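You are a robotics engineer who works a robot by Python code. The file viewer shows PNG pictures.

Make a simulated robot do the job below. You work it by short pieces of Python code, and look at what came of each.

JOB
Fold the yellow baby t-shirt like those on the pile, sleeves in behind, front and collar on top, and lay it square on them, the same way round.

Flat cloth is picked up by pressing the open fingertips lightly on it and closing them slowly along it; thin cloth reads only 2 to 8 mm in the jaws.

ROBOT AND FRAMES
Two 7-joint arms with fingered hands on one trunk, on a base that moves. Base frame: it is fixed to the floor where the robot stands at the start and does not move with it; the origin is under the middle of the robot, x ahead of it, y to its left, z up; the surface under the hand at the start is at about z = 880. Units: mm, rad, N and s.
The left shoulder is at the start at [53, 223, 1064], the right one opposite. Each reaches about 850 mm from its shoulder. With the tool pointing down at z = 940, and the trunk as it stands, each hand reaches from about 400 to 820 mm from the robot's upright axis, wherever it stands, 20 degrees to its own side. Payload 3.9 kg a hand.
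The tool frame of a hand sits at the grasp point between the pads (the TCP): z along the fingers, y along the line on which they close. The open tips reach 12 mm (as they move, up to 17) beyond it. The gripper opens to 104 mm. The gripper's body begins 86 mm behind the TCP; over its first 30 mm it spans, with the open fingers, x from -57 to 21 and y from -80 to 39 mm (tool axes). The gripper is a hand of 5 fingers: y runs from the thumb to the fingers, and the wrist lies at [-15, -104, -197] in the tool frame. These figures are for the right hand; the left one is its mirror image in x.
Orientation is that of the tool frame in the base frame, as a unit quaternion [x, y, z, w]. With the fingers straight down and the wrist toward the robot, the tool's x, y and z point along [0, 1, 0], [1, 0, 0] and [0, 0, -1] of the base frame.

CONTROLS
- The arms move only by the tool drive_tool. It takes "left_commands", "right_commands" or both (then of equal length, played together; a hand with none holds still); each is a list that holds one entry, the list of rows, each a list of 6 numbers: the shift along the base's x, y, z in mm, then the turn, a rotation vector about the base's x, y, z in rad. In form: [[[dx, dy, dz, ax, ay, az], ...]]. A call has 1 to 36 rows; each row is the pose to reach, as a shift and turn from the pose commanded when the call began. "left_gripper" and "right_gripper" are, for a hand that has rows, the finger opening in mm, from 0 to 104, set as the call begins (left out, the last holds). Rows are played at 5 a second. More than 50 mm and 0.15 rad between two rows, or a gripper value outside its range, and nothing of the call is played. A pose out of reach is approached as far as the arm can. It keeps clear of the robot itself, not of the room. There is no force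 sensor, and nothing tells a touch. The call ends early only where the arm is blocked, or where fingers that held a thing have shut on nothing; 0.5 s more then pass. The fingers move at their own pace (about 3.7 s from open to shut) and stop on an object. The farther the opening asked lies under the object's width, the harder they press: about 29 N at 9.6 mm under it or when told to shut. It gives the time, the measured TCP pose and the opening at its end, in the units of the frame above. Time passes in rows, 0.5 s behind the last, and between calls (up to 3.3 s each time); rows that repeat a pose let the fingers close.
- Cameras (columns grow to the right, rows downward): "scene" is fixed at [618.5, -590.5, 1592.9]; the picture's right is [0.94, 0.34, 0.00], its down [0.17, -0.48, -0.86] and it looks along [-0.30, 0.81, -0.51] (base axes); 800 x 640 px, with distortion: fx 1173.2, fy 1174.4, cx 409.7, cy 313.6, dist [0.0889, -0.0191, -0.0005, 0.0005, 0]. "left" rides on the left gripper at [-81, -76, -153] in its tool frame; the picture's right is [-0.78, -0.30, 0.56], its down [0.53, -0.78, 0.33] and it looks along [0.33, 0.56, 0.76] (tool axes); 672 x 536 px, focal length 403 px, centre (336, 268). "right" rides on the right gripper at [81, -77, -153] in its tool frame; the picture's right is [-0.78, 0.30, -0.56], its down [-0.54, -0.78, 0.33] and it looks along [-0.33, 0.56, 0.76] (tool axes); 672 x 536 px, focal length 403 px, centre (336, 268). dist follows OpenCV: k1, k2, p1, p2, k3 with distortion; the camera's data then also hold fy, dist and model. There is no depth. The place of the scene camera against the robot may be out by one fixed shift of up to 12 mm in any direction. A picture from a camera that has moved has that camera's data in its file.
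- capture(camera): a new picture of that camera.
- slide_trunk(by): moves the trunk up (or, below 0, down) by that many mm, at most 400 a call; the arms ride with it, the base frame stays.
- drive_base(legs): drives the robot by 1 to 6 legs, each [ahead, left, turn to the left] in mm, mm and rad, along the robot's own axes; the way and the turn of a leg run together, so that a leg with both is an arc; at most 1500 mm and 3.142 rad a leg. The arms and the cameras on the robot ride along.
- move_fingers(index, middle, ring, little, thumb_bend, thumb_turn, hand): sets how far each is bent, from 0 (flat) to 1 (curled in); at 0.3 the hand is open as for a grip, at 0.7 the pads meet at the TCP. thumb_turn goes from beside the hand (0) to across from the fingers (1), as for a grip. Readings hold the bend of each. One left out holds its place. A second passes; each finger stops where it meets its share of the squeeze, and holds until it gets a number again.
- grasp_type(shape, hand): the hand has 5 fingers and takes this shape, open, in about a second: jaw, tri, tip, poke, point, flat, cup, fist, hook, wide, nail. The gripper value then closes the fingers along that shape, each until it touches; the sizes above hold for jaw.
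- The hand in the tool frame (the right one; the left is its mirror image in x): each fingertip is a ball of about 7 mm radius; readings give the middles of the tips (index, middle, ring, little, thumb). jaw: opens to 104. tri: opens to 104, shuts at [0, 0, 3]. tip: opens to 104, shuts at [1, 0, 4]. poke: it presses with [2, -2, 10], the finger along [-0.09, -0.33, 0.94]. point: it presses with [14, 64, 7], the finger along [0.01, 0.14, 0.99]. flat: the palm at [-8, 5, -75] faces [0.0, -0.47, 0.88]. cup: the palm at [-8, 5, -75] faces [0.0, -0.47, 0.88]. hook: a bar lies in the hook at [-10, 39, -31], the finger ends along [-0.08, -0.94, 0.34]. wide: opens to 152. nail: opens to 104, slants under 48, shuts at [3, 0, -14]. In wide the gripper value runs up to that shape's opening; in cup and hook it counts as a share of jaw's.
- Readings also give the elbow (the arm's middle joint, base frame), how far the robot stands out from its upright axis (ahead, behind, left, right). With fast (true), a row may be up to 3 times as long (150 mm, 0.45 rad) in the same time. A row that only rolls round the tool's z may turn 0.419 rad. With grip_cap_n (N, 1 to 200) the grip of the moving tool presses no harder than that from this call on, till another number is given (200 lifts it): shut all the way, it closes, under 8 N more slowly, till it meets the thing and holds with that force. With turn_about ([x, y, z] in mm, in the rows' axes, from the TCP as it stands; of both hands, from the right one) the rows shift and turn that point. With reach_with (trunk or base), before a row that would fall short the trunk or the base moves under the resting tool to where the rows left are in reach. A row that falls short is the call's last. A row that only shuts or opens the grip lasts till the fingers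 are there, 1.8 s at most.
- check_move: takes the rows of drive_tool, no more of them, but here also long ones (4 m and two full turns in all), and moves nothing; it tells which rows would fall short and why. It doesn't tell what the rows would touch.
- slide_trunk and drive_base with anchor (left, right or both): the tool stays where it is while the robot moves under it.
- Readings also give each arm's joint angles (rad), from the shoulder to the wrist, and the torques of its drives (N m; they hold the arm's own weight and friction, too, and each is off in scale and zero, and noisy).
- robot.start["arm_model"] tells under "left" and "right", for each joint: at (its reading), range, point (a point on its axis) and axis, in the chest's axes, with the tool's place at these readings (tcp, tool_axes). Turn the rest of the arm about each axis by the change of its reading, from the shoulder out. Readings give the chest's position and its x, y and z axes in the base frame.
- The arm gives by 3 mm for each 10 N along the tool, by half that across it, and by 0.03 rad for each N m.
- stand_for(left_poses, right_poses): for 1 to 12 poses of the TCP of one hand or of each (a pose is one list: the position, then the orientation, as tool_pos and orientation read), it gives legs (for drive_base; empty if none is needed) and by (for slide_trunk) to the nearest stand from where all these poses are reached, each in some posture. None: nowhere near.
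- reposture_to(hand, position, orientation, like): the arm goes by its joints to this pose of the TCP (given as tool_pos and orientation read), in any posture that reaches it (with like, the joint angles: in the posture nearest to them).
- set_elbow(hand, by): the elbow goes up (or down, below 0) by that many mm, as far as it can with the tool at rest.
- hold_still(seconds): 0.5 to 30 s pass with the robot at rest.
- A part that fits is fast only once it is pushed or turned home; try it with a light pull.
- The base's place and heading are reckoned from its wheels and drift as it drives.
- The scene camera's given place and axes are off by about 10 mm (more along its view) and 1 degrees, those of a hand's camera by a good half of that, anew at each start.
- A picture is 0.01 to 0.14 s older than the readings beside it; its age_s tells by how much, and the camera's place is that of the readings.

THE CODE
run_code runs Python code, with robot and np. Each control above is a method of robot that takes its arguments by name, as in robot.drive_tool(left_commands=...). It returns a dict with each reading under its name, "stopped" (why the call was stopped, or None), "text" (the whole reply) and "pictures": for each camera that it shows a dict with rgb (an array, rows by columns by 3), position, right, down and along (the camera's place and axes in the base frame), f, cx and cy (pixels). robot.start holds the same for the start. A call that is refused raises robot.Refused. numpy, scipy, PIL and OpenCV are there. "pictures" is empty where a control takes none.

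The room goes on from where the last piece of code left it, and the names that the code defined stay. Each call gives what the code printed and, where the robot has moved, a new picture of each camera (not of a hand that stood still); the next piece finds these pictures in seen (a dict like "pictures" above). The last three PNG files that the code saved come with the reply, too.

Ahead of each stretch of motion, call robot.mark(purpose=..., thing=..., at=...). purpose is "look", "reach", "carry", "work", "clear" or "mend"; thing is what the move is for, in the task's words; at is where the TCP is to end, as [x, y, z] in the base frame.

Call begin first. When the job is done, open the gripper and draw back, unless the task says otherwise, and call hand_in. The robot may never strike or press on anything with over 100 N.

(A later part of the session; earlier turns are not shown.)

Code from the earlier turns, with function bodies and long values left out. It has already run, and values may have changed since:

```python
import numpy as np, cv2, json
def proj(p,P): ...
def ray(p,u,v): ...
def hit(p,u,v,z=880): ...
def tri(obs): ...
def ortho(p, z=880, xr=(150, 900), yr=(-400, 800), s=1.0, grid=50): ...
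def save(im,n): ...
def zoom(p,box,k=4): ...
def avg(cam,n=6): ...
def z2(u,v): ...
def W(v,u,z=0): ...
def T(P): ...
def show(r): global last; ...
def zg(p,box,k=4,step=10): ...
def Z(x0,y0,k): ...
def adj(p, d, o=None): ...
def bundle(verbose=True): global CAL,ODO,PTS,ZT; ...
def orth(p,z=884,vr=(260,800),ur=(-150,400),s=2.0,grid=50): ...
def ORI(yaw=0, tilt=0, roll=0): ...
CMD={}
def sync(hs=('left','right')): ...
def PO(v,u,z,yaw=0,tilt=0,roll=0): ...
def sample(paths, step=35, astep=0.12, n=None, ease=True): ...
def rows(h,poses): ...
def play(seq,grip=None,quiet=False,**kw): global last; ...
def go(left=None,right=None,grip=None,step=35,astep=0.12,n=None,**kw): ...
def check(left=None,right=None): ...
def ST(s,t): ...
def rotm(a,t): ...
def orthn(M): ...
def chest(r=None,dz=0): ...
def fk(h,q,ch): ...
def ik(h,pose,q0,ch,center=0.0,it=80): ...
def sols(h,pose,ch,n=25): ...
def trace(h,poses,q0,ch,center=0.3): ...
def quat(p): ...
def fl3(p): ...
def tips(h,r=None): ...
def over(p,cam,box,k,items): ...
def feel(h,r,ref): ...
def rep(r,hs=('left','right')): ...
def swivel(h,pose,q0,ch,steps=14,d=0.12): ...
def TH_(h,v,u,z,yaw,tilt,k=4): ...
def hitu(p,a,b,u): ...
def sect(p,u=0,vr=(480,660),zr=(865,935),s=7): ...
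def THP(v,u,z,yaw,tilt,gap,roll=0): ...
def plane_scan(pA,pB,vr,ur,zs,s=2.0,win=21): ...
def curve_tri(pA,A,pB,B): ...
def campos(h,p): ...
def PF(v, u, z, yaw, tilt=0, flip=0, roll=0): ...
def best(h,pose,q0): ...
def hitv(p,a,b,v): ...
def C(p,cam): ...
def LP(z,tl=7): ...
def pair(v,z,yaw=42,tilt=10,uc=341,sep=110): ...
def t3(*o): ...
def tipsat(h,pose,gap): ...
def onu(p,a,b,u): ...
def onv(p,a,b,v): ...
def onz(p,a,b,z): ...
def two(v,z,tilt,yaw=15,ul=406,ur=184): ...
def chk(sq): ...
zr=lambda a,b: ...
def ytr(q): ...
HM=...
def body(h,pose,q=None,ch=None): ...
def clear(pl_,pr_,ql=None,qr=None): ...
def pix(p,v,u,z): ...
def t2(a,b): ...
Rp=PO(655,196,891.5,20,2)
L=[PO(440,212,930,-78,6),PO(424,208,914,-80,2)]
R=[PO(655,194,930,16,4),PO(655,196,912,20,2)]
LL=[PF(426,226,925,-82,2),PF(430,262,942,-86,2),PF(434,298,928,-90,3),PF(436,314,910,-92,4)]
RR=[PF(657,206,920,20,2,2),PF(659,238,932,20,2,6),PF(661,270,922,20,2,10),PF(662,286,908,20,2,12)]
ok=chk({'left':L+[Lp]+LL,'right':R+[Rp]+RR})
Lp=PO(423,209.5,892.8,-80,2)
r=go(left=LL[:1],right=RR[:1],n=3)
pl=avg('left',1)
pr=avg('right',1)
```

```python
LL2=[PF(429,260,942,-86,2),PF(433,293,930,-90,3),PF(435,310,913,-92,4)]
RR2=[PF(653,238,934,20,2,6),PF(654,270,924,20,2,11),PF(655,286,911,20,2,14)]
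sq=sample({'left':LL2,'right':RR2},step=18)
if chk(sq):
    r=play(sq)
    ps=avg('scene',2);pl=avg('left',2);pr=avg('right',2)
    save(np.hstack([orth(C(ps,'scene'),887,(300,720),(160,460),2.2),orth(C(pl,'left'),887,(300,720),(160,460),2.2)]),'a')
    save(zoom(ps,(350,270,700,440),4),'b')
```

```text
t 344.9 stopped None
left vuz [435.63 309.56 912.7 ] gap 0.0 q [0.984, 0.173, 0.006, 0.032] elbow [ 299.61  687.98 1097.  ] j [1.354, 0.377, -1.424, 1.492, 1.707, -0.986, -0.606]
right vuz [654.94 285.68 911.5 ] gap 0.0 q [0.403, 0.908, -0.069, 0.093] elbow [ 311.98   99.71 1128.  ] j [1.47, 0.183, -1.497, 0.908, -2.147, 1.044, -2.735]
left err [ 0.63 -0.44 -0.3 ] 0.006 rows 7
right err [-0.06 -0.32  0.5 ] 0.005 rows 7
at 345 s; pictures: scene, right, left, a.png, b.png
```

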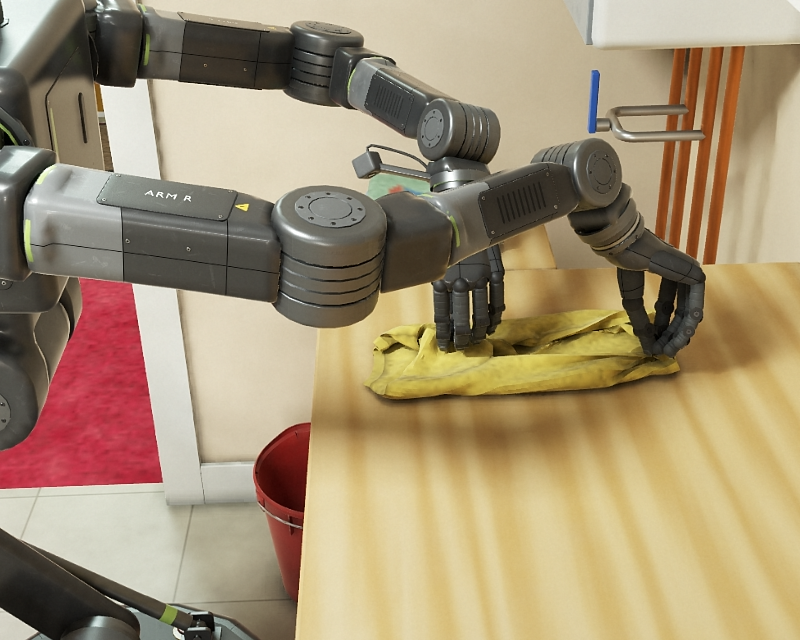

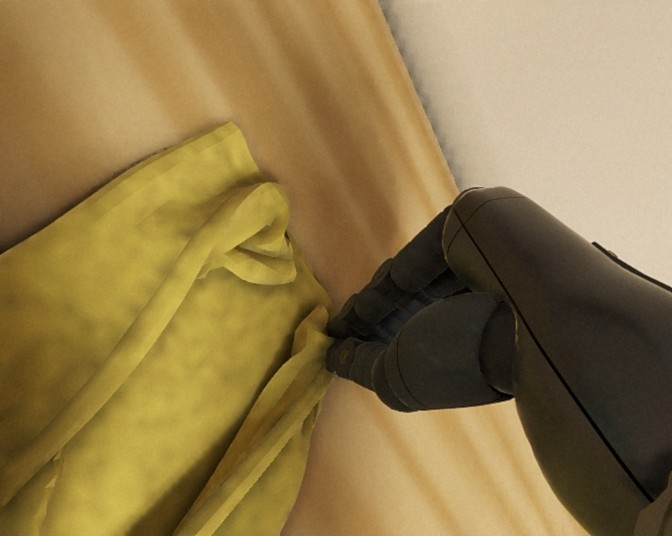

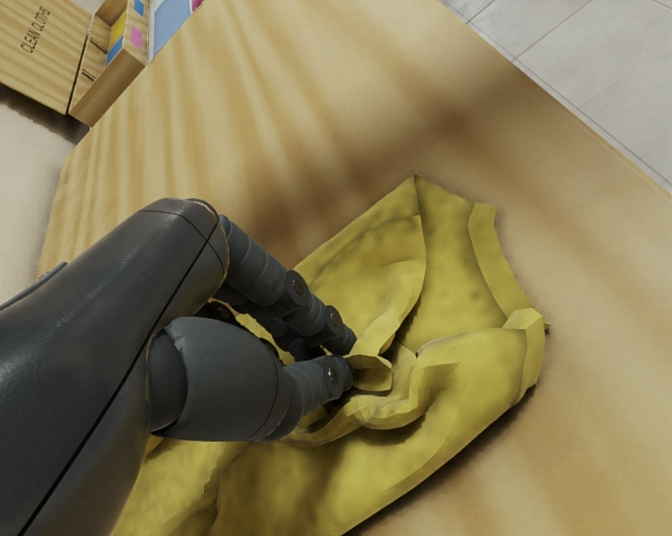

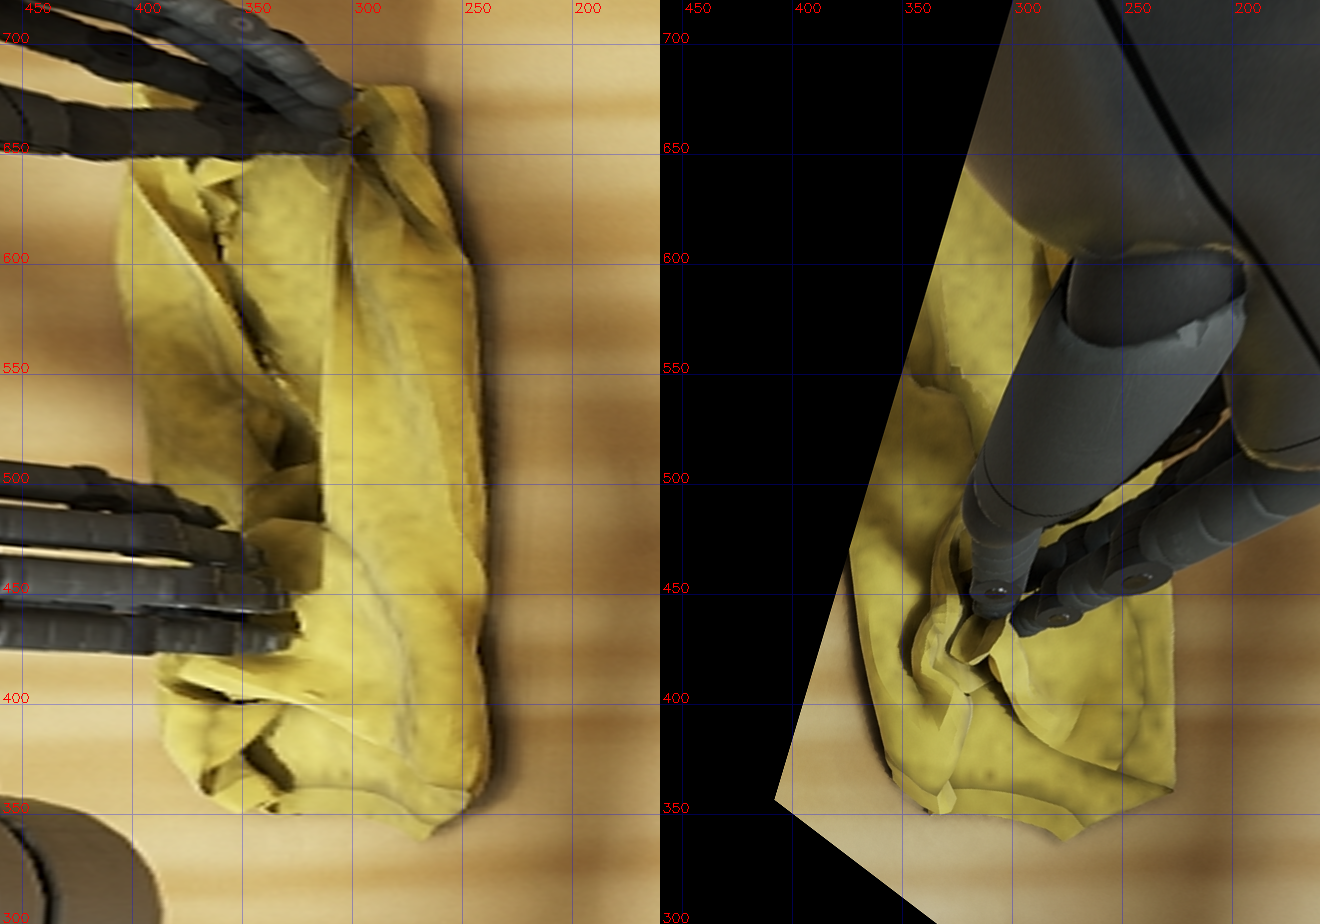

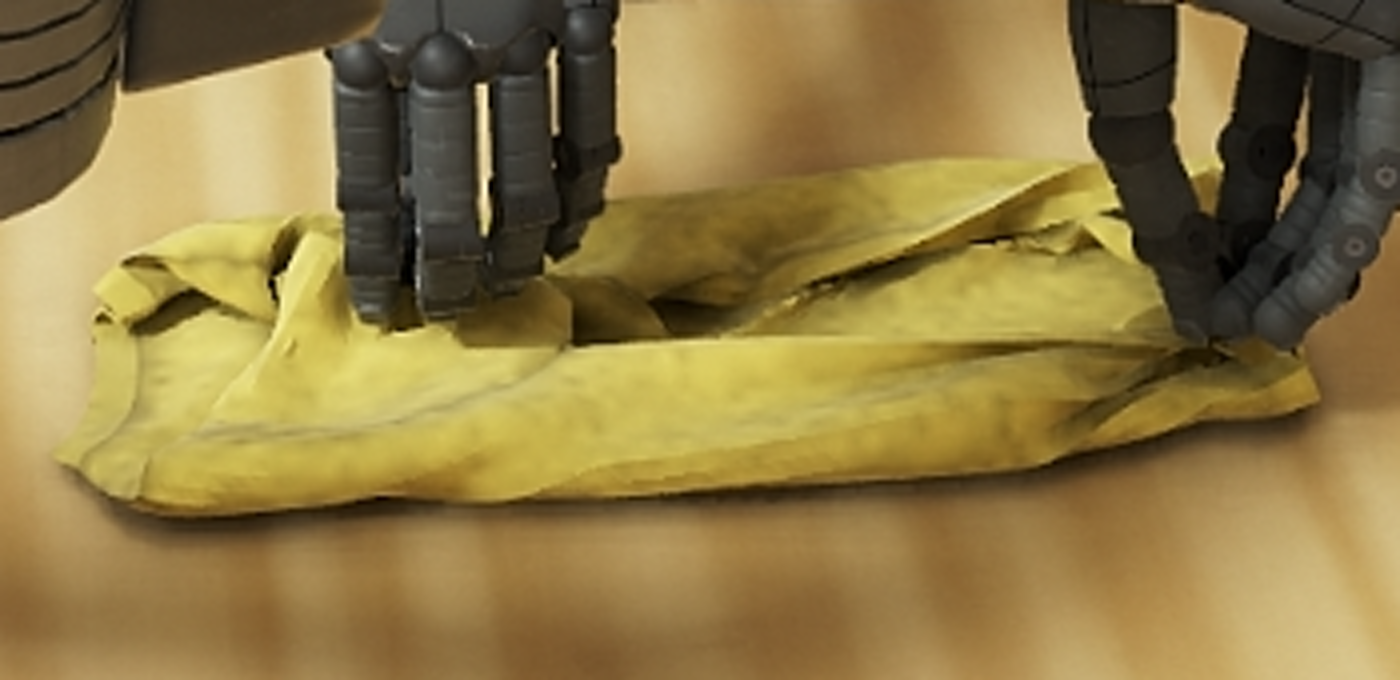

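```python
robot.mark(purpose='clear',thing="yellow t-shirt's right sleeve and hem corner",at=fl3(W(400,345,975)))
Ls=[PF(435,313,910,-92,4),PF(435,315,908,-92,4),PF(435,316,908,-92,4),PF(435,316,908,-92,4),PF(435,316,908,-92,4)]
Rs=[PF(657,280,912,20,2,17),PF(659,278,911,20,2,20),PF(660,278,910,20,2,20),PF(660,280,910,20,2,20),PF(660,283,911,20,2,20)]
L=[PF(433,322,945,-90,4),PF(415,350,975,-82,6),PF(400,365,985,-76,8)]
R=[PF(662,290,945,20,2,16),PF(655,250,1000,16,4,6),PF(640,190,1025,12,6,0)]
for a,b in zip(Ls[-1:]+L,Rs[-1:]+R): print(clear(a,b))
if chk({'left':Ls+L,'right':Rs+R}):
    r=play({'left':Ls[:2],'right':Rs[:2]},quiet=True)
    r=play({'left':Ls[2:]+Ls[-1:],'right':Rs[2:]+Rs[-1:]},{'left':32,'right':32},quiet=True)
    r=go(left=L,right=R,step=30)
    ps=avg('scene',2);pl=avg('left',2);pr=avg('right',2)
    save(np.hstack([orth(C(pl,'left'),890,(300,720),(200,440),2.4),orth(C(pr,'right'),890,(300,720),(200,440),2.4)]),'a')
    save(zoom(ps,(350,270,700,440),4),'b')
```

```text
clear 37 (L5,R7) errL 0 errR 0 mL 0.79 mR 0.30 j4 1.50 0.83
clear 41 (L5,R7) errL 0 errR 0 mL 0.82 mR 0.28 j4 1.56 0.85
clear 73 (L2,R7) errL 0 errR 0 mL 0.74 mR 0.38 j4 1.77 1.09
clear 122 (L2,R7) errL 0 errR 0 mL 0.60 mR 0.44 j4 1.91 1.27
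t 349.3 stopped None
left vuz [400.77 364.77 985.2 ] gap 31.3 q [0.949, 0.307, 0.022, 0.068] elbow [ 263.99  774.26 1132.  ] j [1.445, 0.667, -1.396, 1.909, 1.548, -0.894, -0.11]
right vuz [ 639.96  190.15 1025.8 ] gap 31.3 q [0.472, 0.88, 0.047, 0.024] elbow [ 272.45  -21.24 1161.  ] j [1.553, 0.574, -1.351, 1.274, -2.032, 1.068, -2.611]
left err [ 0.77 -0.23  0.2 ] 0.004 rows 7
right err [-0.04  0.15  0.8 ] 0.003 rows 7
at 349 s; pictures: scene, right, left, a.png, b.png
```

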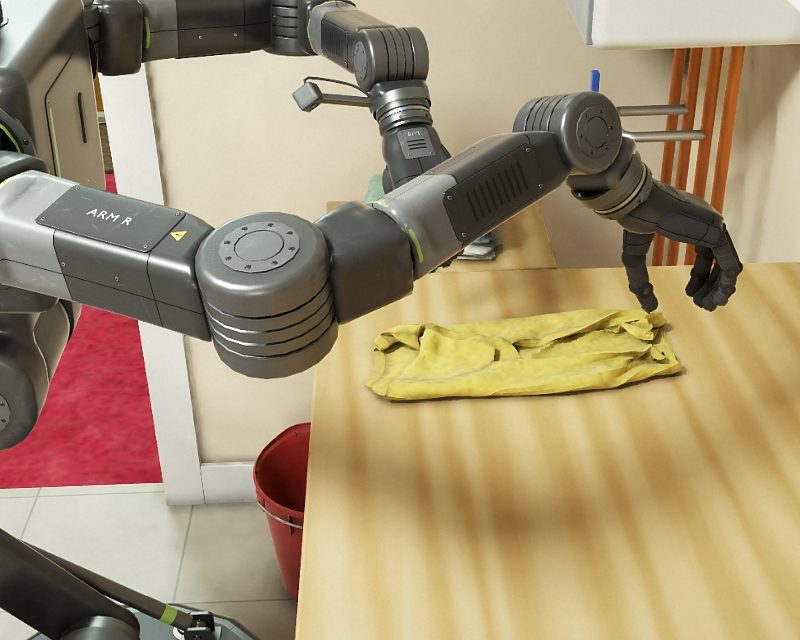

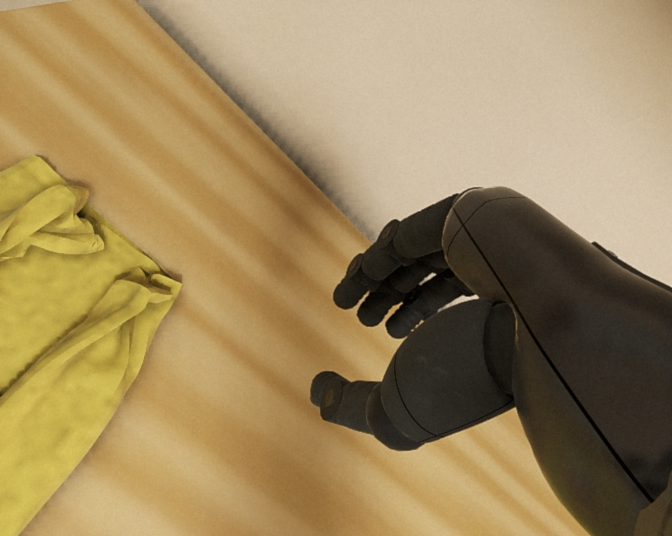

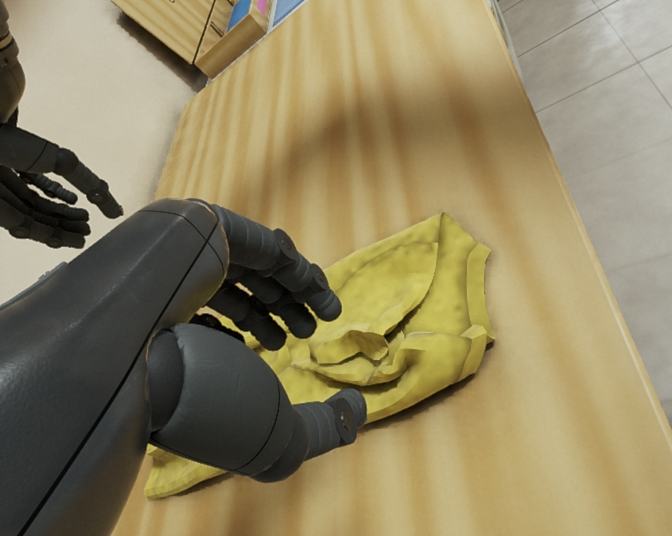

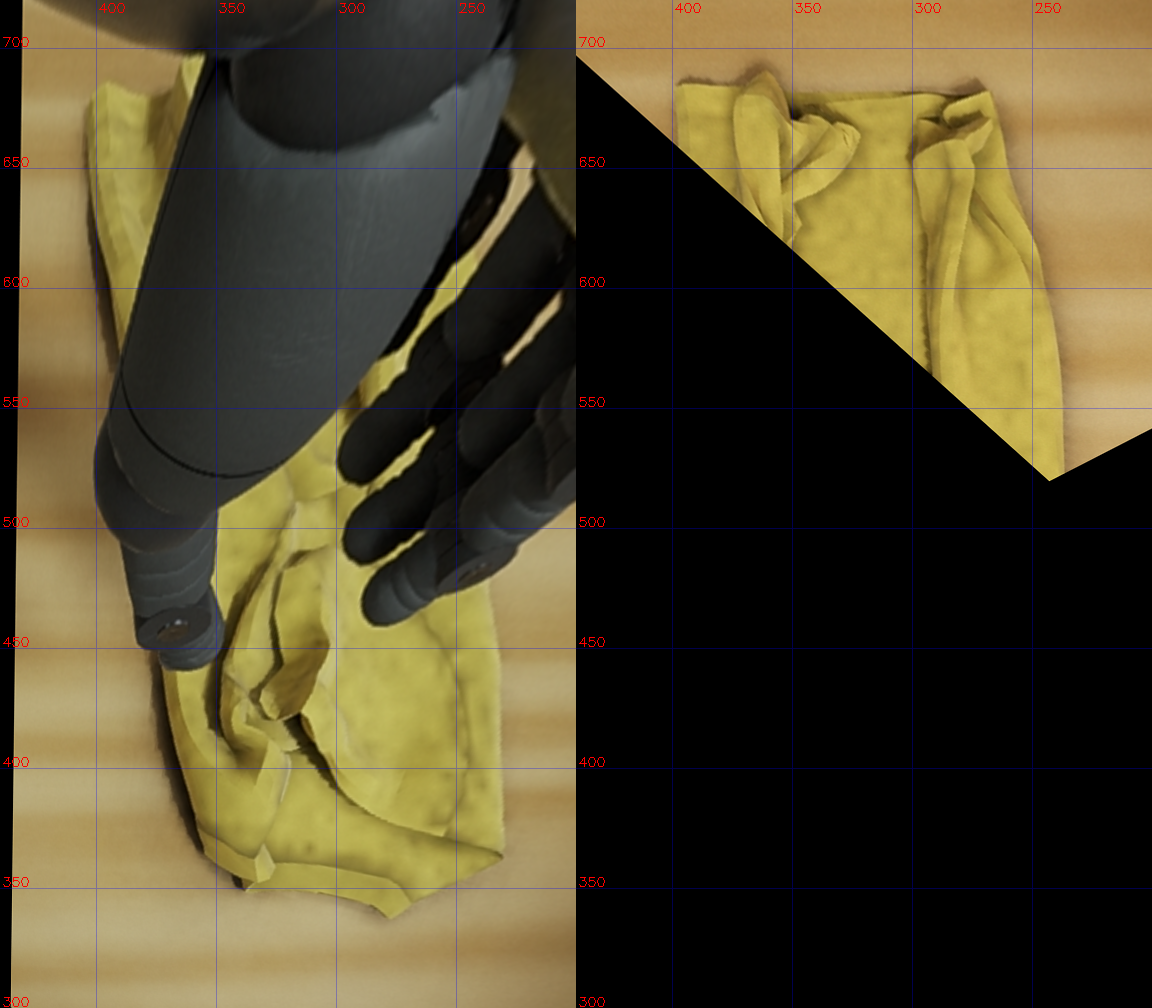

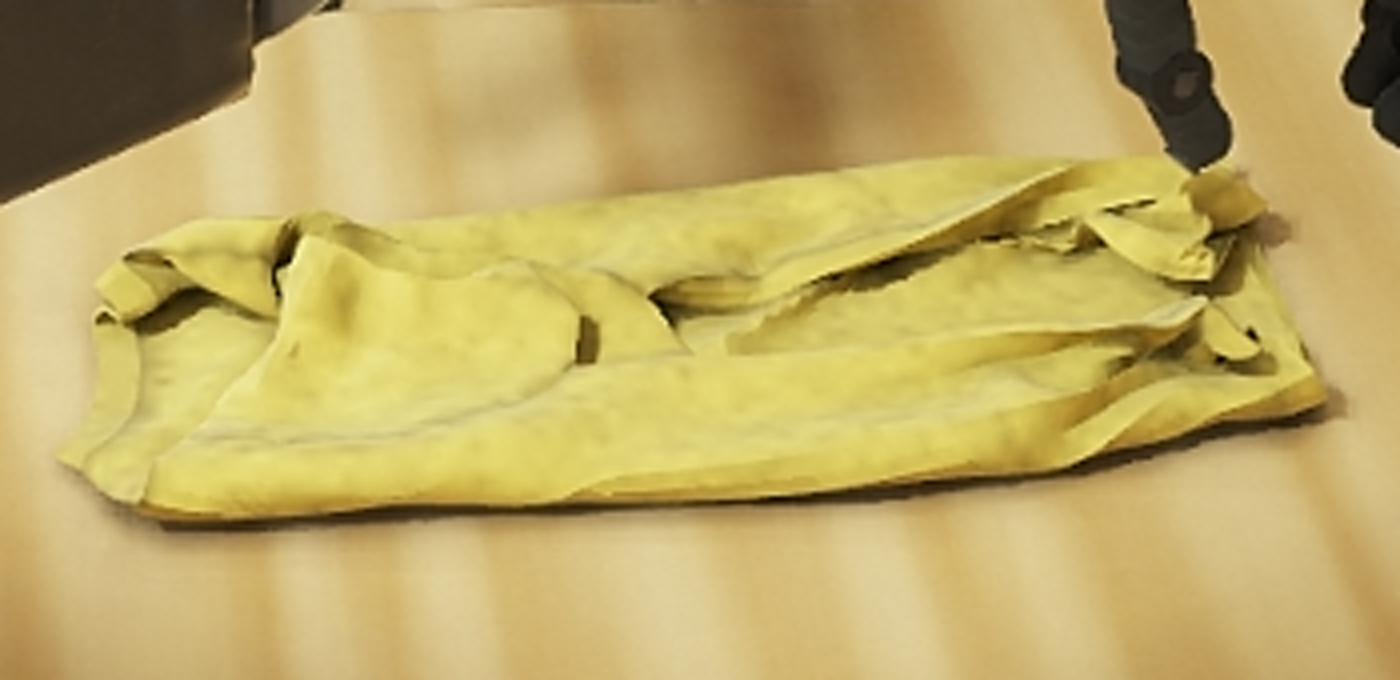

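```python
pl=avg('left',4);ps=avg('scene',4)
save(zoom(pl,(270,200,510,440),4),'a')
save(zoom(ps,(360,305,520,410),8),'b')
A=C(pl,'left');S=C(ps,'scene')
zz,sc=plane_scan(S,A,(340,500),(220,400),np.arange(878,925,0.5),s=2.0,win=17)
us=(370,360,350,340,330,320,305,290,270,250)
print('   ',us)
for v_ in (355,365,380,395,410,425,440,460,480):
    print(v_,[ (float(zz[int((500-v_)*2),int((400-u_)*2)]) if sc[int((500-v_)*2),int((400-u_)*2)]>0.5 else None) for u_ in us])
```

```text
(370, 360, 350, 340, 330, 320, 305, 290, 270, 250)
355 [923.0, 923.0, None, 924.5, 922.0, 892.5, 884.0, 884.5, 888.0, 908.5]
365 [893.0, 879.5, 878.5, 886.5, 892.5, 883.5, 883.5, 885.0, 892.0, 898.0]
380 [901.5, 901.5, 892.5, 900.0, 878.0, 885.5, 920.5, 890.0, None, 900.0]
395 [923.5, 909.5, 884.5, 921.5, None, 921.0, None, 894.5, 911.5, 900.0]
410 [None, 915.0, 884.0, 900.5, 916.5, 912.5, 899.5, 891.0, 890.5, 921.5]
425 [908.5, 901.5, 918.5, 912.5, None, 913.5, 886.5, 893.5, 901.5, 881.5]
440 [886.5, None, 907.5, 916.0, 915.5, 923.0, 886.5, 894.5, 906.0, 882.5]
460 [906.0, 904.5, 913.0, 913.0, None, None, 893.0, 889.0, 889.5, 889.0]
480 [None, 906.5, 919.0, 899.0, 892.0, 899.0, 924.5, 919.5, 911.5, None]
at 349 s; pictures: a.png, b.png
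```

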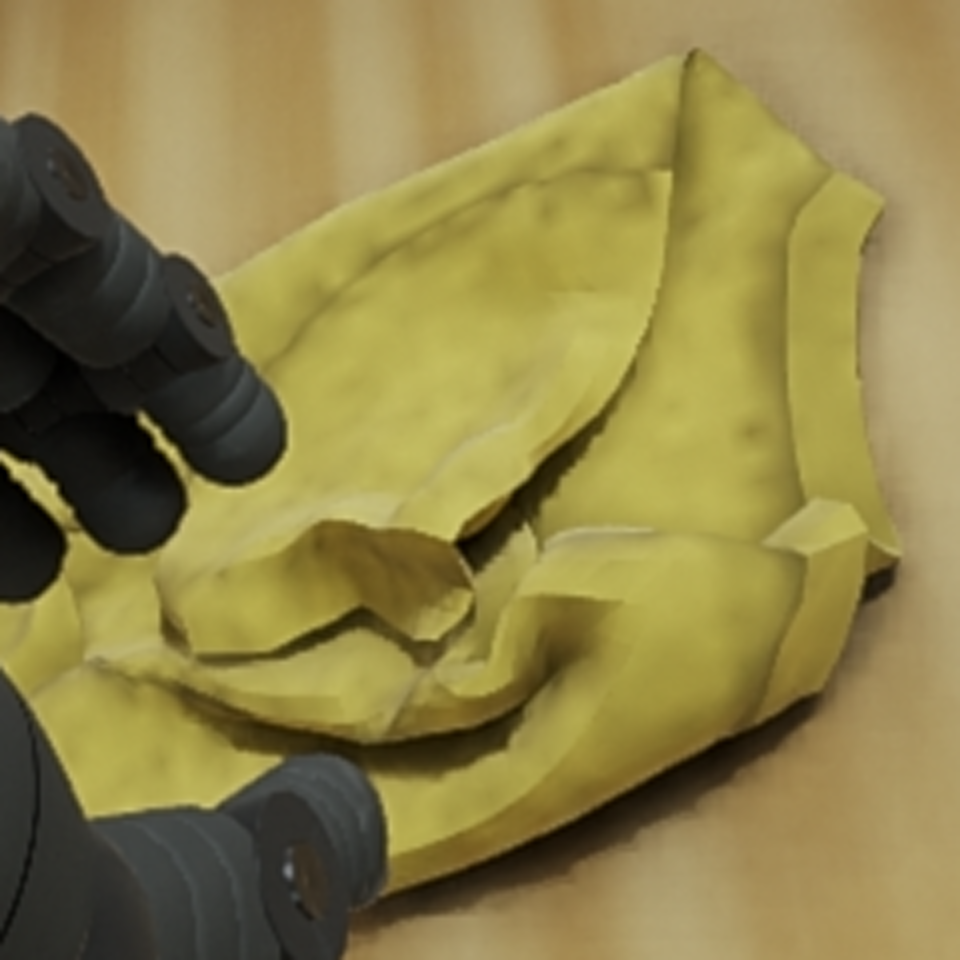

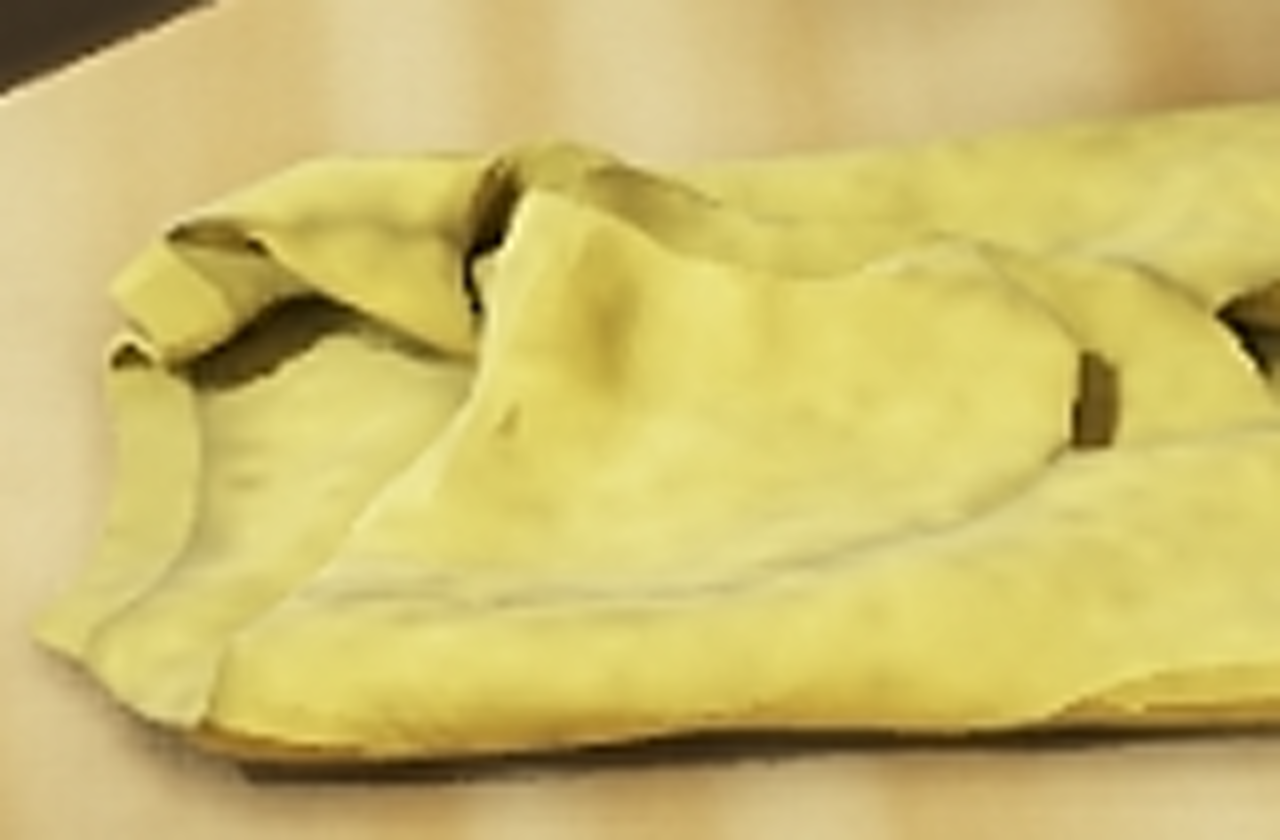

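```python
zs=Z(360,305,8); zl=Z(270,200,4)
print('scene top silhouette')
for p in [(170,232),(310,162),(400,157),(470,155),(560,143),(700,163),(850,152),(1000,130)]:
    print(p,[onu(S,*zs(*p),u_).tolist() for u_ in (335,350,365)])
print('left outer silhouette', T(A['position']))
for p in [(820,690),(740,735),(620,790),(500,845),(400,885)]:
    print(p,[onz(A,*zl(*p),z_).tolist() for z_ in (885,892)])
print('inner edge'); 
t3((S,*zs(470,355)),(A,*zl(545,540)))
t3((S,*zs(170,235)),(A,*zl(805,560)))
t3((S,*zs(530,192)),(A,*zl(425,638)))
t3((S,*zs(985,250)),(A,*zl(192,655)))
```

```text
scene top silhouette
(170, 232) [[359.6, 335.0, 908.0], [359.7, 350.0, 898.8], [359.7, 365.0, 889.6]]
(310, 162) [[379.3, 335.0, 918.6], [379.7, 350.0, 909.5], [380.0, 365.0, 900.5]]
(400, 157) [[391.8, 335.0, 918.9], [392.3, 350.0, 909.8], [392.8, 365.0, 900.8]]
(470, 155) [[401.5, 335.0, 918.8], [402.2, 350.0, 909.7], [402.8, 365.0, 900.7]]
(560, 143) [[414.1, 335.0, 920.2], [414.9, 350.0, 911.2], [415.7, 365.0, 902.1]]
(700, 163) [[433.5, 335.0, 916.1], [434.6, 350.0, 907.0], [435.7, 365.0, 897.9]]
(850, 152) [[454.4, 335.0, 917.0], [455.8, 350.0, 908.0], [457.1, 365.0, 898.9]]
(1000, 130) [[475.3, 335.0, 919.7], [476.9, 350.0, 910.7], [478.5, 365.0, 901.6]]
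left outer silhouette [ 294.55  434.46 1125.26]
(820, 690) [[365.9, 353.2, 885.0], [363.8, 355.6, 892.0]]
(740, 735) [[379.3, 357.4, 885.0], [376.9, 359.6, 892.0]]
(620, 790) [[400.1, 362.0, 885.0], [397.0, 364.1, 892.0]]
(500, 845) [[422.2, 366.9, 885.0], [418.4, 368.9, 892.0]]
(400, 885) [[441.6, 370.3, 885.0], [437.3, 372.2, 892.0]]
inner edge
[401.8 322.  894.9] [array([ 1.1, -0.5]), array([ 1.9, -0.6])]
[359.1 340.8 903.9] [array([-0.4,  0.1]), array([-0.9,  0.3])]
[413.6 340.5 911.3] [array([ 3.1, -1.8]), array([ 6.2, -1.8])]
[472.4 328.9 903.7] [array([-0.4,  0.3]), array([-0.7,  0.2])]
at 349 s; pictures: none, as the robot has not moved
```

```python
P0=PO(384,352,900,-80,8)
L=[PO(386,354,935,-80,8),P0]
L2=[PO(384,362,905,-82,16),PO(383,377,906,-86,32)]
if chk({'left':L+L2}):
    robot.mark(purpose='mend',thing="yellow t-shirt's left shoulder fold",at=fl3(L2[-1][0]))
    r=go(left=L,grip={'left':28},step=22,quiet=True)
    pa=avg('left',1)
    r=play({'left':[P0]*6},{'left':0},quiet=True); print(r['left_fingertips'])
    r=go(left=L2,step=9,astep=0.1)
    ps=avg('scene',2);pl=avg('left',2)
    save(np.hstack([zoom(pa,(260,200,560,480),3),zoom(pl,(260,200,560,480),3)]),'a')
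    save(np.hstack([orth(C(pl,'left'),890,(300,560),(200,440),3),orth(C(ps,'scene'),890,(300,560),(200,440),3)]),'b')
```

```text
[[-5.2, 5.4, 4.6], [11.8, 3.3, 5.8], [28.6, 0.0, 1.2], [42.9, 2.3, -11.3], [0.4, -9.9, 3.6]]
t 355.6 stopped None
left vuz [383.52 377.12 906.1 ] gap 0.0 q [0.938, 0.213, 0.062, 0.268] elbow [ 193.92  806.45 1028.  ] j [0.935, 0.787, -1.187, 1.817, 2.037, -0.646, -1.049]
right vuz [ 640.3   189.91 1026.1 ] gap 31.3 q [0.473, 0.88, 0.046, 0.025] elbow [ 272.82  -20.32 1162.  ] j [1.552, 0.571, -1.351, 1.269, -2.032, 1.066, -2.613]
left err [0.52 0.12 0.1 ] 0.003 rows 6
at 356 s; pictures: scene, left, a.png, b.png
```

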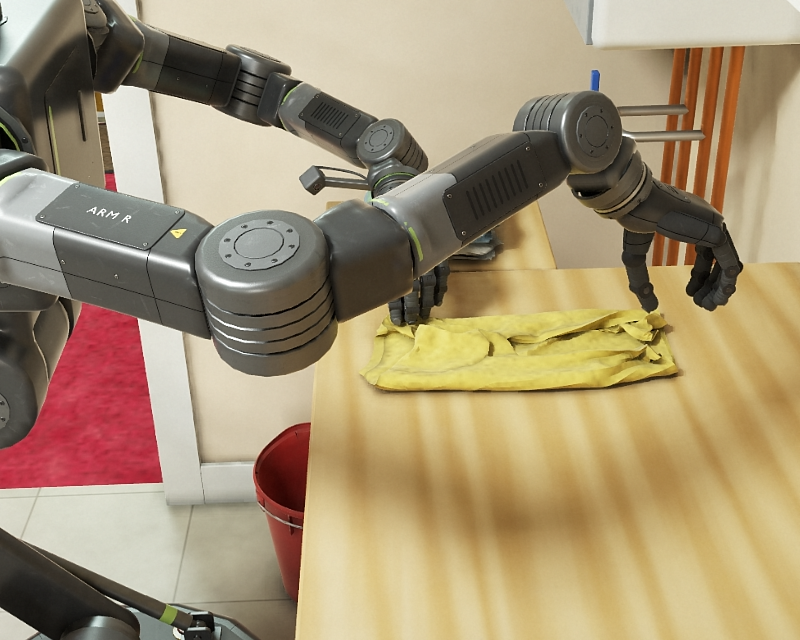

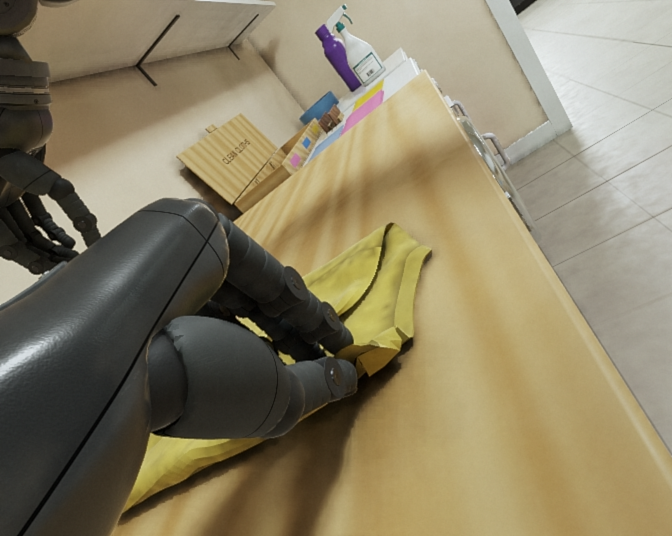

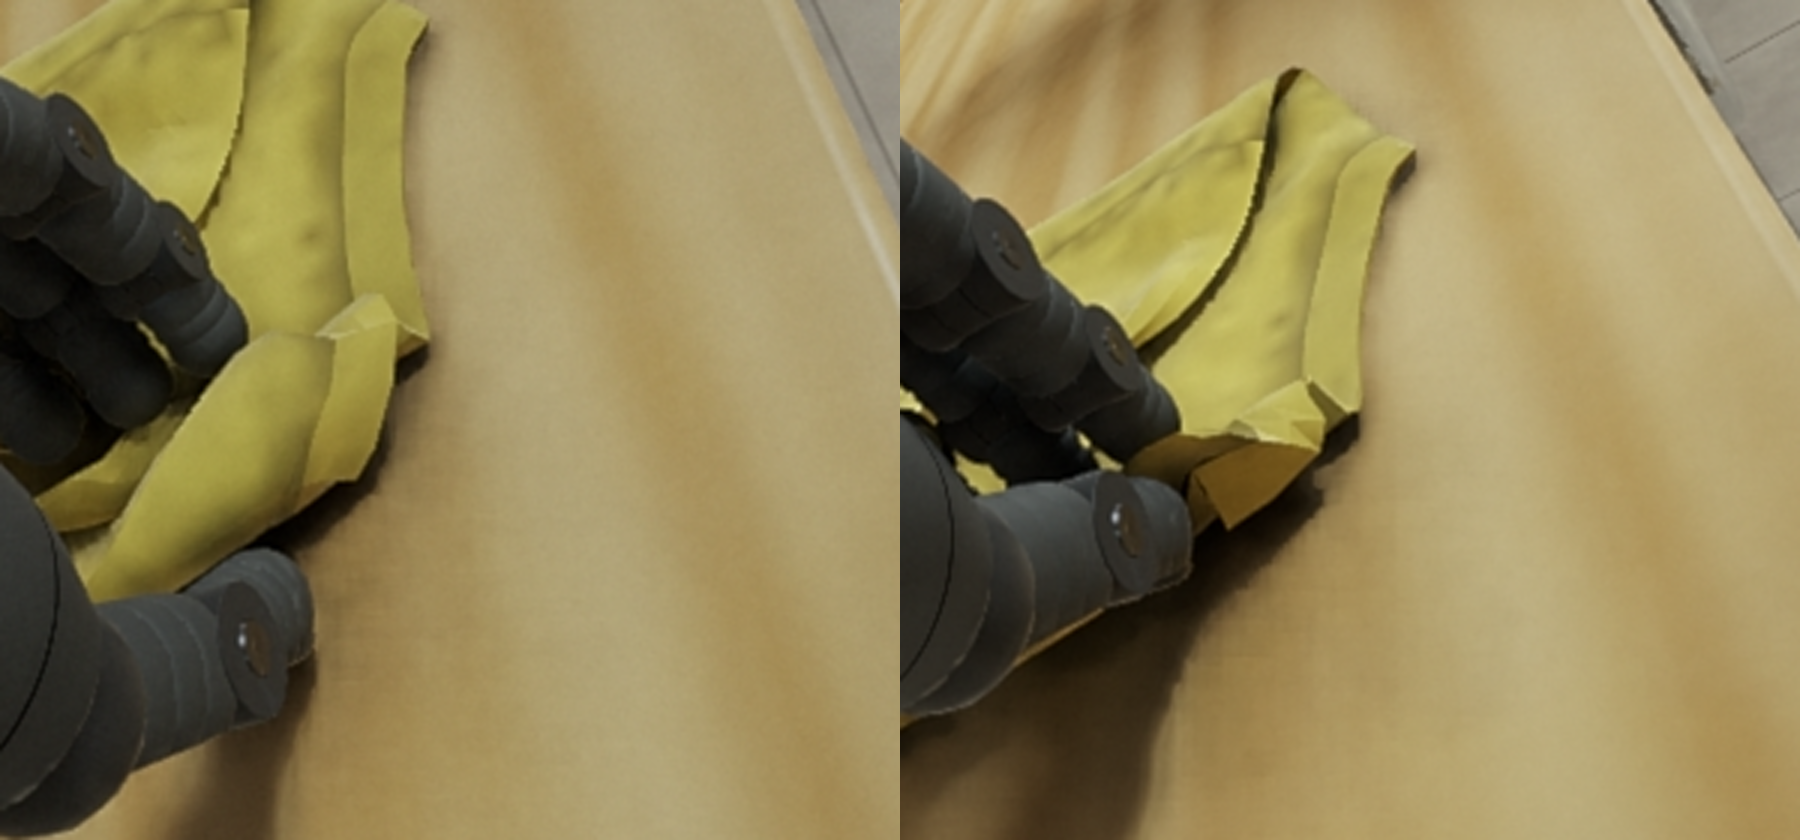

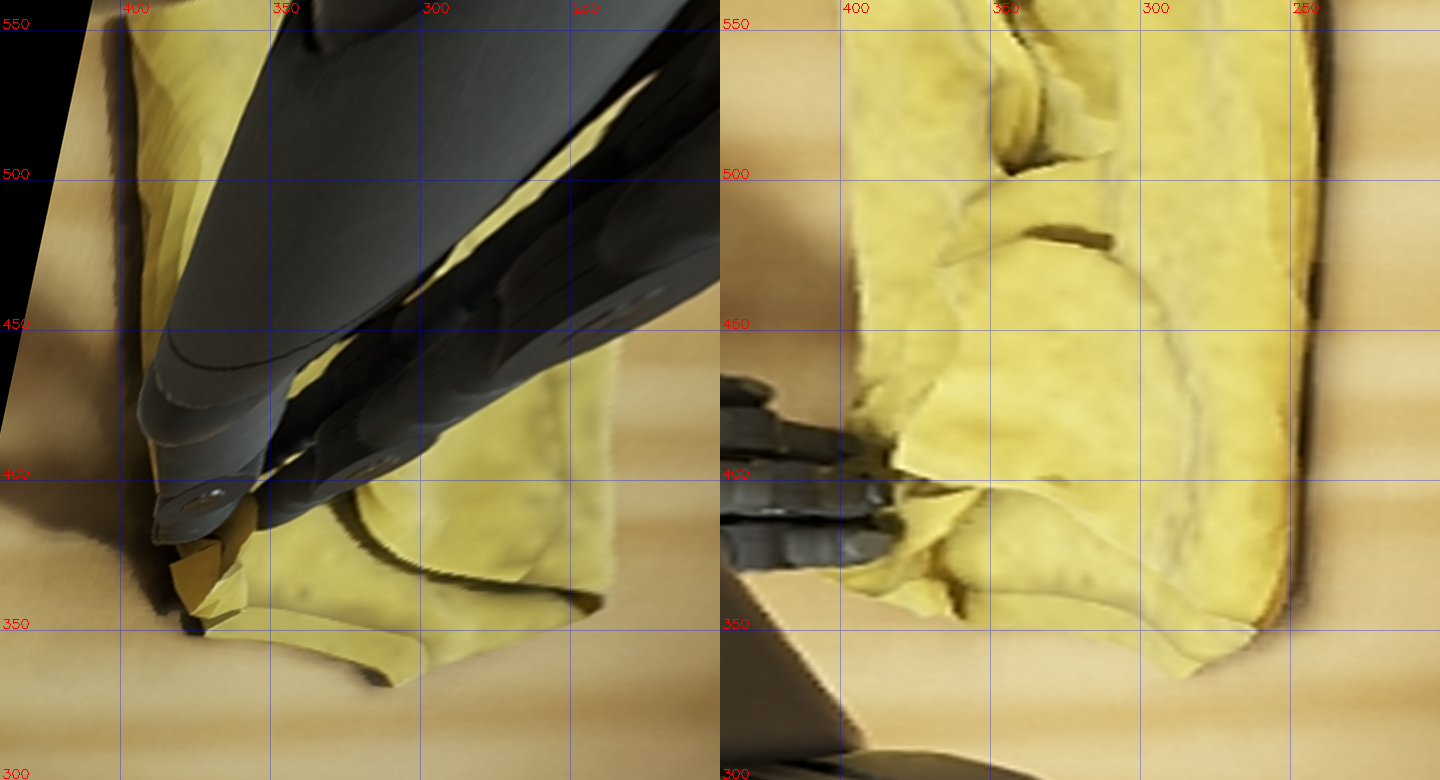

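```python
Ls=[PO(383,381,905,-86,32),PO(383,387,905,-86,32),PO(383,394,906,-86,32),PO(383,401,908,-86,32),PO(383,408,913,-86,32)]
L=[PO(385,416,945,-82,24),PO(420,410,990,-66,10)]
if chk({'left':Ls+L}):
    r=play({'left':Ls},{'left':30},quiet=True)
    r=go(left=L,step=28)
    ps=avg('scene',2);pl=avg('left',2)
    save(zoom(ps,(350,270,700,440),4),'a')
    save(np.hstack([orth(C(pl,'left'),890,(300,560),(200,440),3),orth(C(ps,'scene'),890,(300,560),(200,440),3)]),'b')
```

```text
t 358.7 stopped None
left vuz [420.75 409.55 989.8 ] gap 29.7 q [0.917, 0.388, 0.032, 0.081] elbow [ 236.82  808.75 1138.  ] j [1.445, 0.803, -1.4, 1.96, 1.48, -0.841, 0.01]
right vuz [ 640.2   189.95 1026.  ] gap 31.3 q [0.473, 0.88, 0.046, 0.025] elbow [ 272.82  -20.32 1162.  ] j [1.552, 0.571, -1.351, 1.271, -2.033, 1.068, -2.611]
left err [ 0.75 -0.45 -0.2 ] 0.005 rows 6
at 359 s; pictures: scene, left, a.png, b.png
```

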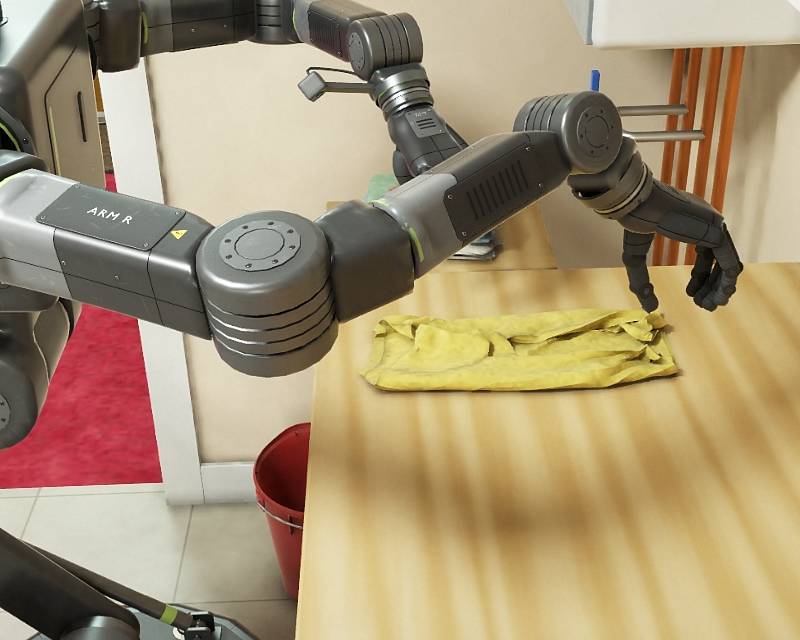

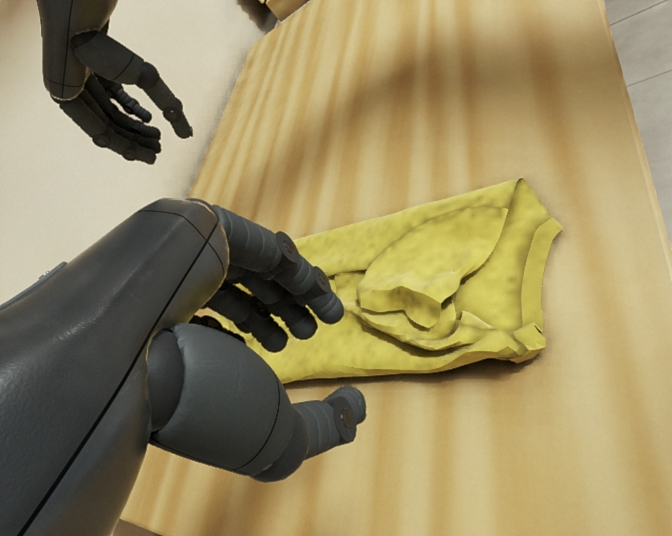

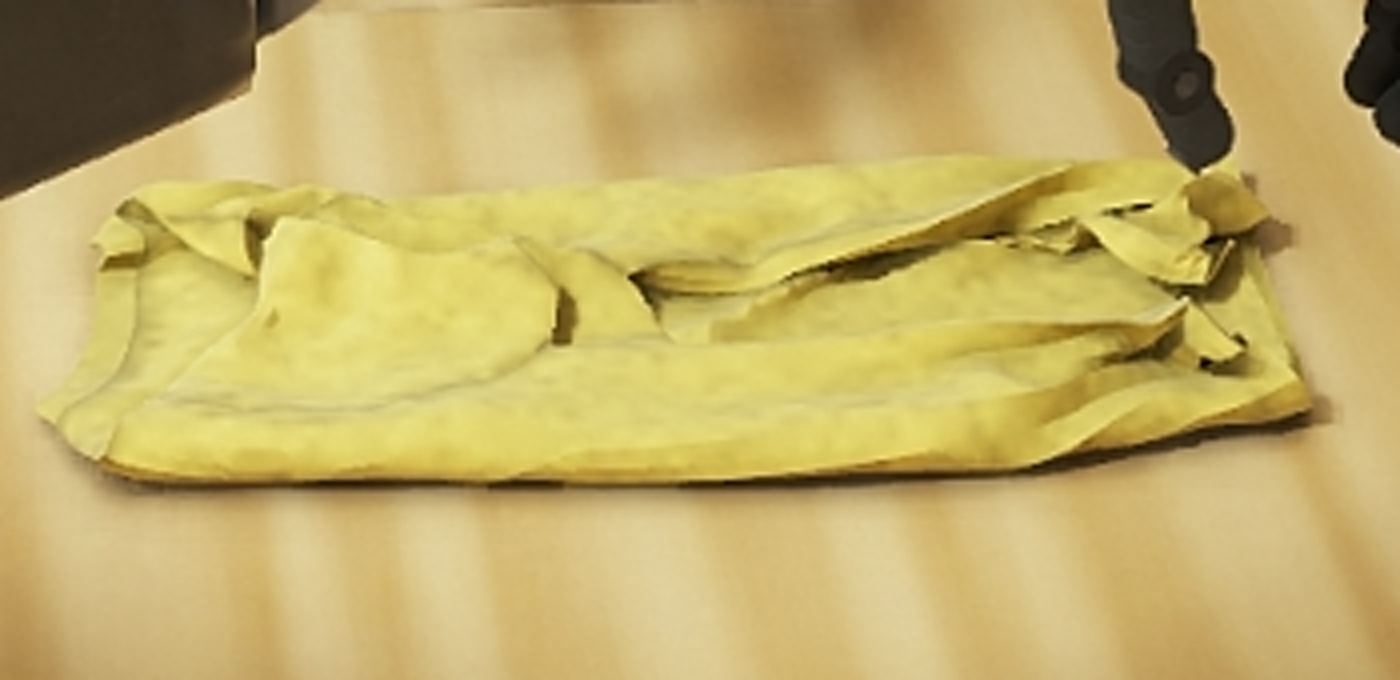

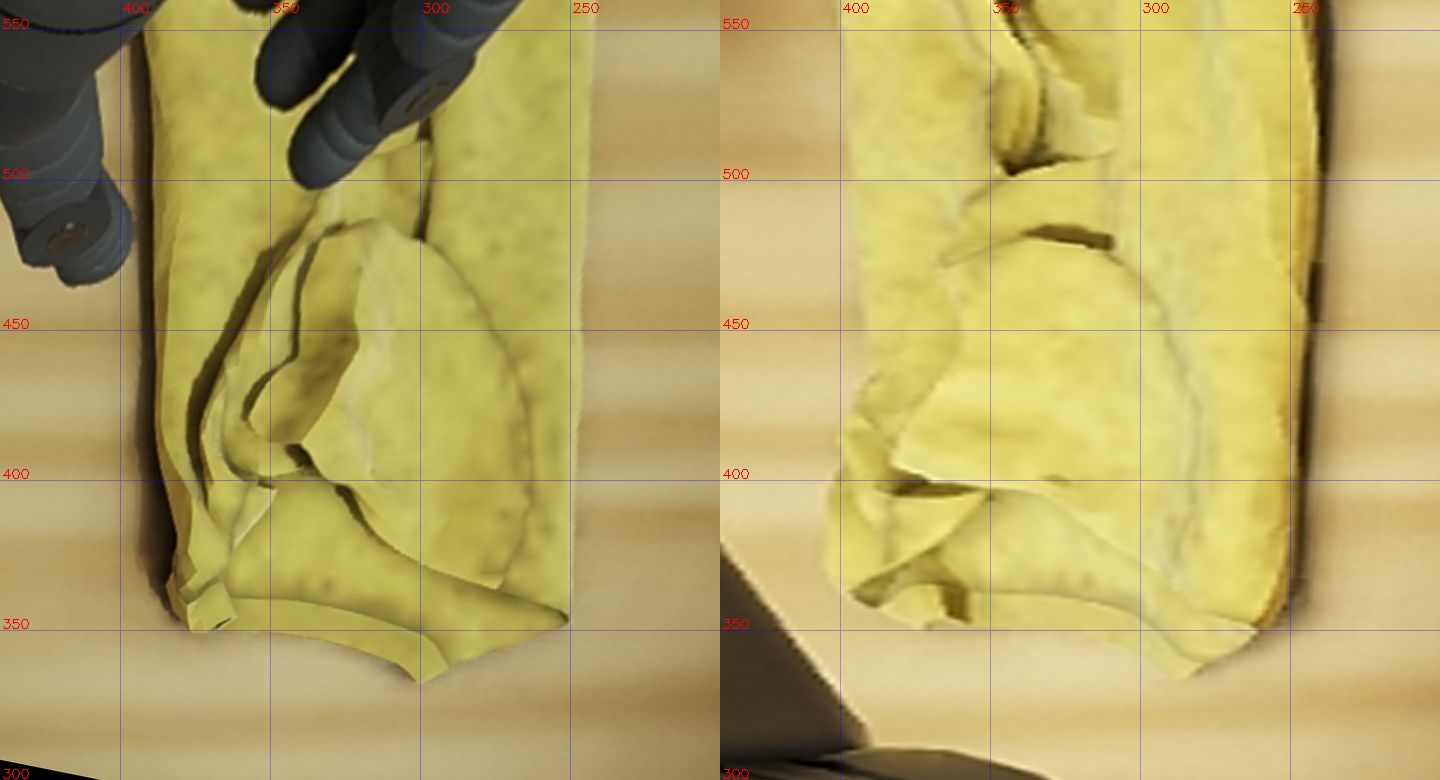

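```python
ch=chest()
qA=np.array(last['right_joint angles'])
def swing(h,q0,q1,other=None,n=21,pr_=False):
    mn=1e9;zmin=1e9;out=[]
    ob=body(other[0],other[1])[0] if other else None
    for t in np.linspace(0,1,n):
        q=q0+(q1-q0)*t; P,R_,J,pt=fk(h,q,ch); s=np.array([1 if h=='right' else -1,1,1])
        pts=[(P+R_@(np.array(c)*s),r_) for c,r_ in HM]
        zmin=min(zmin,min(c[2]-r_ for c,r_ in pts))
        if ob: mn=min(mn,min(np.linalg.norm(a[0]-b[0])-a[1]-b[1] for a in pts for b in ob))
        out.append(T(P).round())
    out=np.array(out)
    if pr_: print(out[::2].tolist())
    return round(mn),round(zmin),out.min(0),out.max(0)
for tgt in [PO(640,190,1026,12,6),PO(560,170,1020,25,20),PO(480,200,1010,30,20),PO(420,260,1000,32,18)]:
    qb0=qA.copy(); qb0[4]+=np.pi; qb0[5]*=-1; qb0[6]+=np.pi
    qB,e,el,m=ik('right',tgt,qb0,ch,center=0.3,it=100)
    print(T(tgt[0]).round(),qB.round(2),round(e,1),T(el).round(),swing('right',qA,qB,('left',CMD['left']),pr_=True))
```

```text
[[640.0, 189.0, 1023.0], [631.0, 273.0, 1059.0], [628.0, 326.0, 1126.0], [640.0, 338.0, 1201.0], [666.0, 311.0, 1260.0], [701.0, 261.0, 1283.0], [731.0, 206.0, 1264.0], [744.0, 166.0, 1211.0], [734.0, 151.0, 1140.0], [697.0, 161.0, 1073.0], [640.0, 190.0, 1026.0]]
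[ 640.  190. 1026.] [ 1.52  0.56 -1.29  1.27  1.08 -1.1   0.51] 0.0 [ 277.  -19. 1153.] (147, 1001, array([ 628.,  151., 1023.]), array([ 744.,  338., 1283.]))
[[640.0, 189.0, 1023.0], [618.0, 264.0, 1048.0], [600.0, 312.0, 1103.0], [597.0, 324.0, 1168.0], [609.0, 304.0, 1221.0], [631.0, 261.0, 1246.0], [653.0, 214.0, 1235.0], [663.0, 175.0, 1192.0], [652.0, 155.0, 1132.0], [617.0, 155.0, 1069.0], [560.0, 170.0, 1020.0]]
[ 560.  170. 1020.] [ 1.32  0.93 -1.18  1.78  1.02 -0.83  0.48] 0.0 [ 193. -112. 1119.] (128, 998, array([ 560.,  153., 1020.]), array([ 663.,  324., 1246.]))
[[640.0, 189.0, 1023.0], [612.0, 266.0, 1046.0], [586.0, 316.0, 1098.0], [572.0, 332.0, 1160.0], [574.0, 317.0, 1211.0], [588.0, 282.0, 1235.0], [603.0, 242.0, 1224.0], [606.0, 211.0, 1182.0], [589.0, 194.0, 1123.0], [546.0, 192.0, 1061.0], [480.0, 200.0, 1010.0]]
[ 480.  200. 1010.] [ 1.26  1.04 -1.2   2.08  0.93 -0.84  0.63] 0.0 [ 161. -134. 1118.] (105, 988, array([ 480.,  189., 1010.]), array([ 640.,  332., 1235.]))
[[640.0, 189.0, 1023.0], [609.0, 278.0, 1048.0], [575.0, 338.0, 1101.0], [553.0, 362.0, 1164.0], [547.0, 355.0, 1215.0], [555.0, 329.0, 1237.0], [566.0, 299.0, 1224.0], [564.0, 277.0, 1180.0], [541.0, 265.0, 1119.0], [492.0, 261.0, 1055.0], [420.0, 260.0, 1000.0]]
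[ 420.  260. 1000.] [ 1.28  0.96 -1.26  2.28  0.77 -1.01  0.86] 0.0 [ 183. -117. 1112.] (75, 978, array([ 420.,  189., 1000.]), array([ 640.,  362., 1237.]))
at 359 s; pictures: none, as the robot has not moved
```

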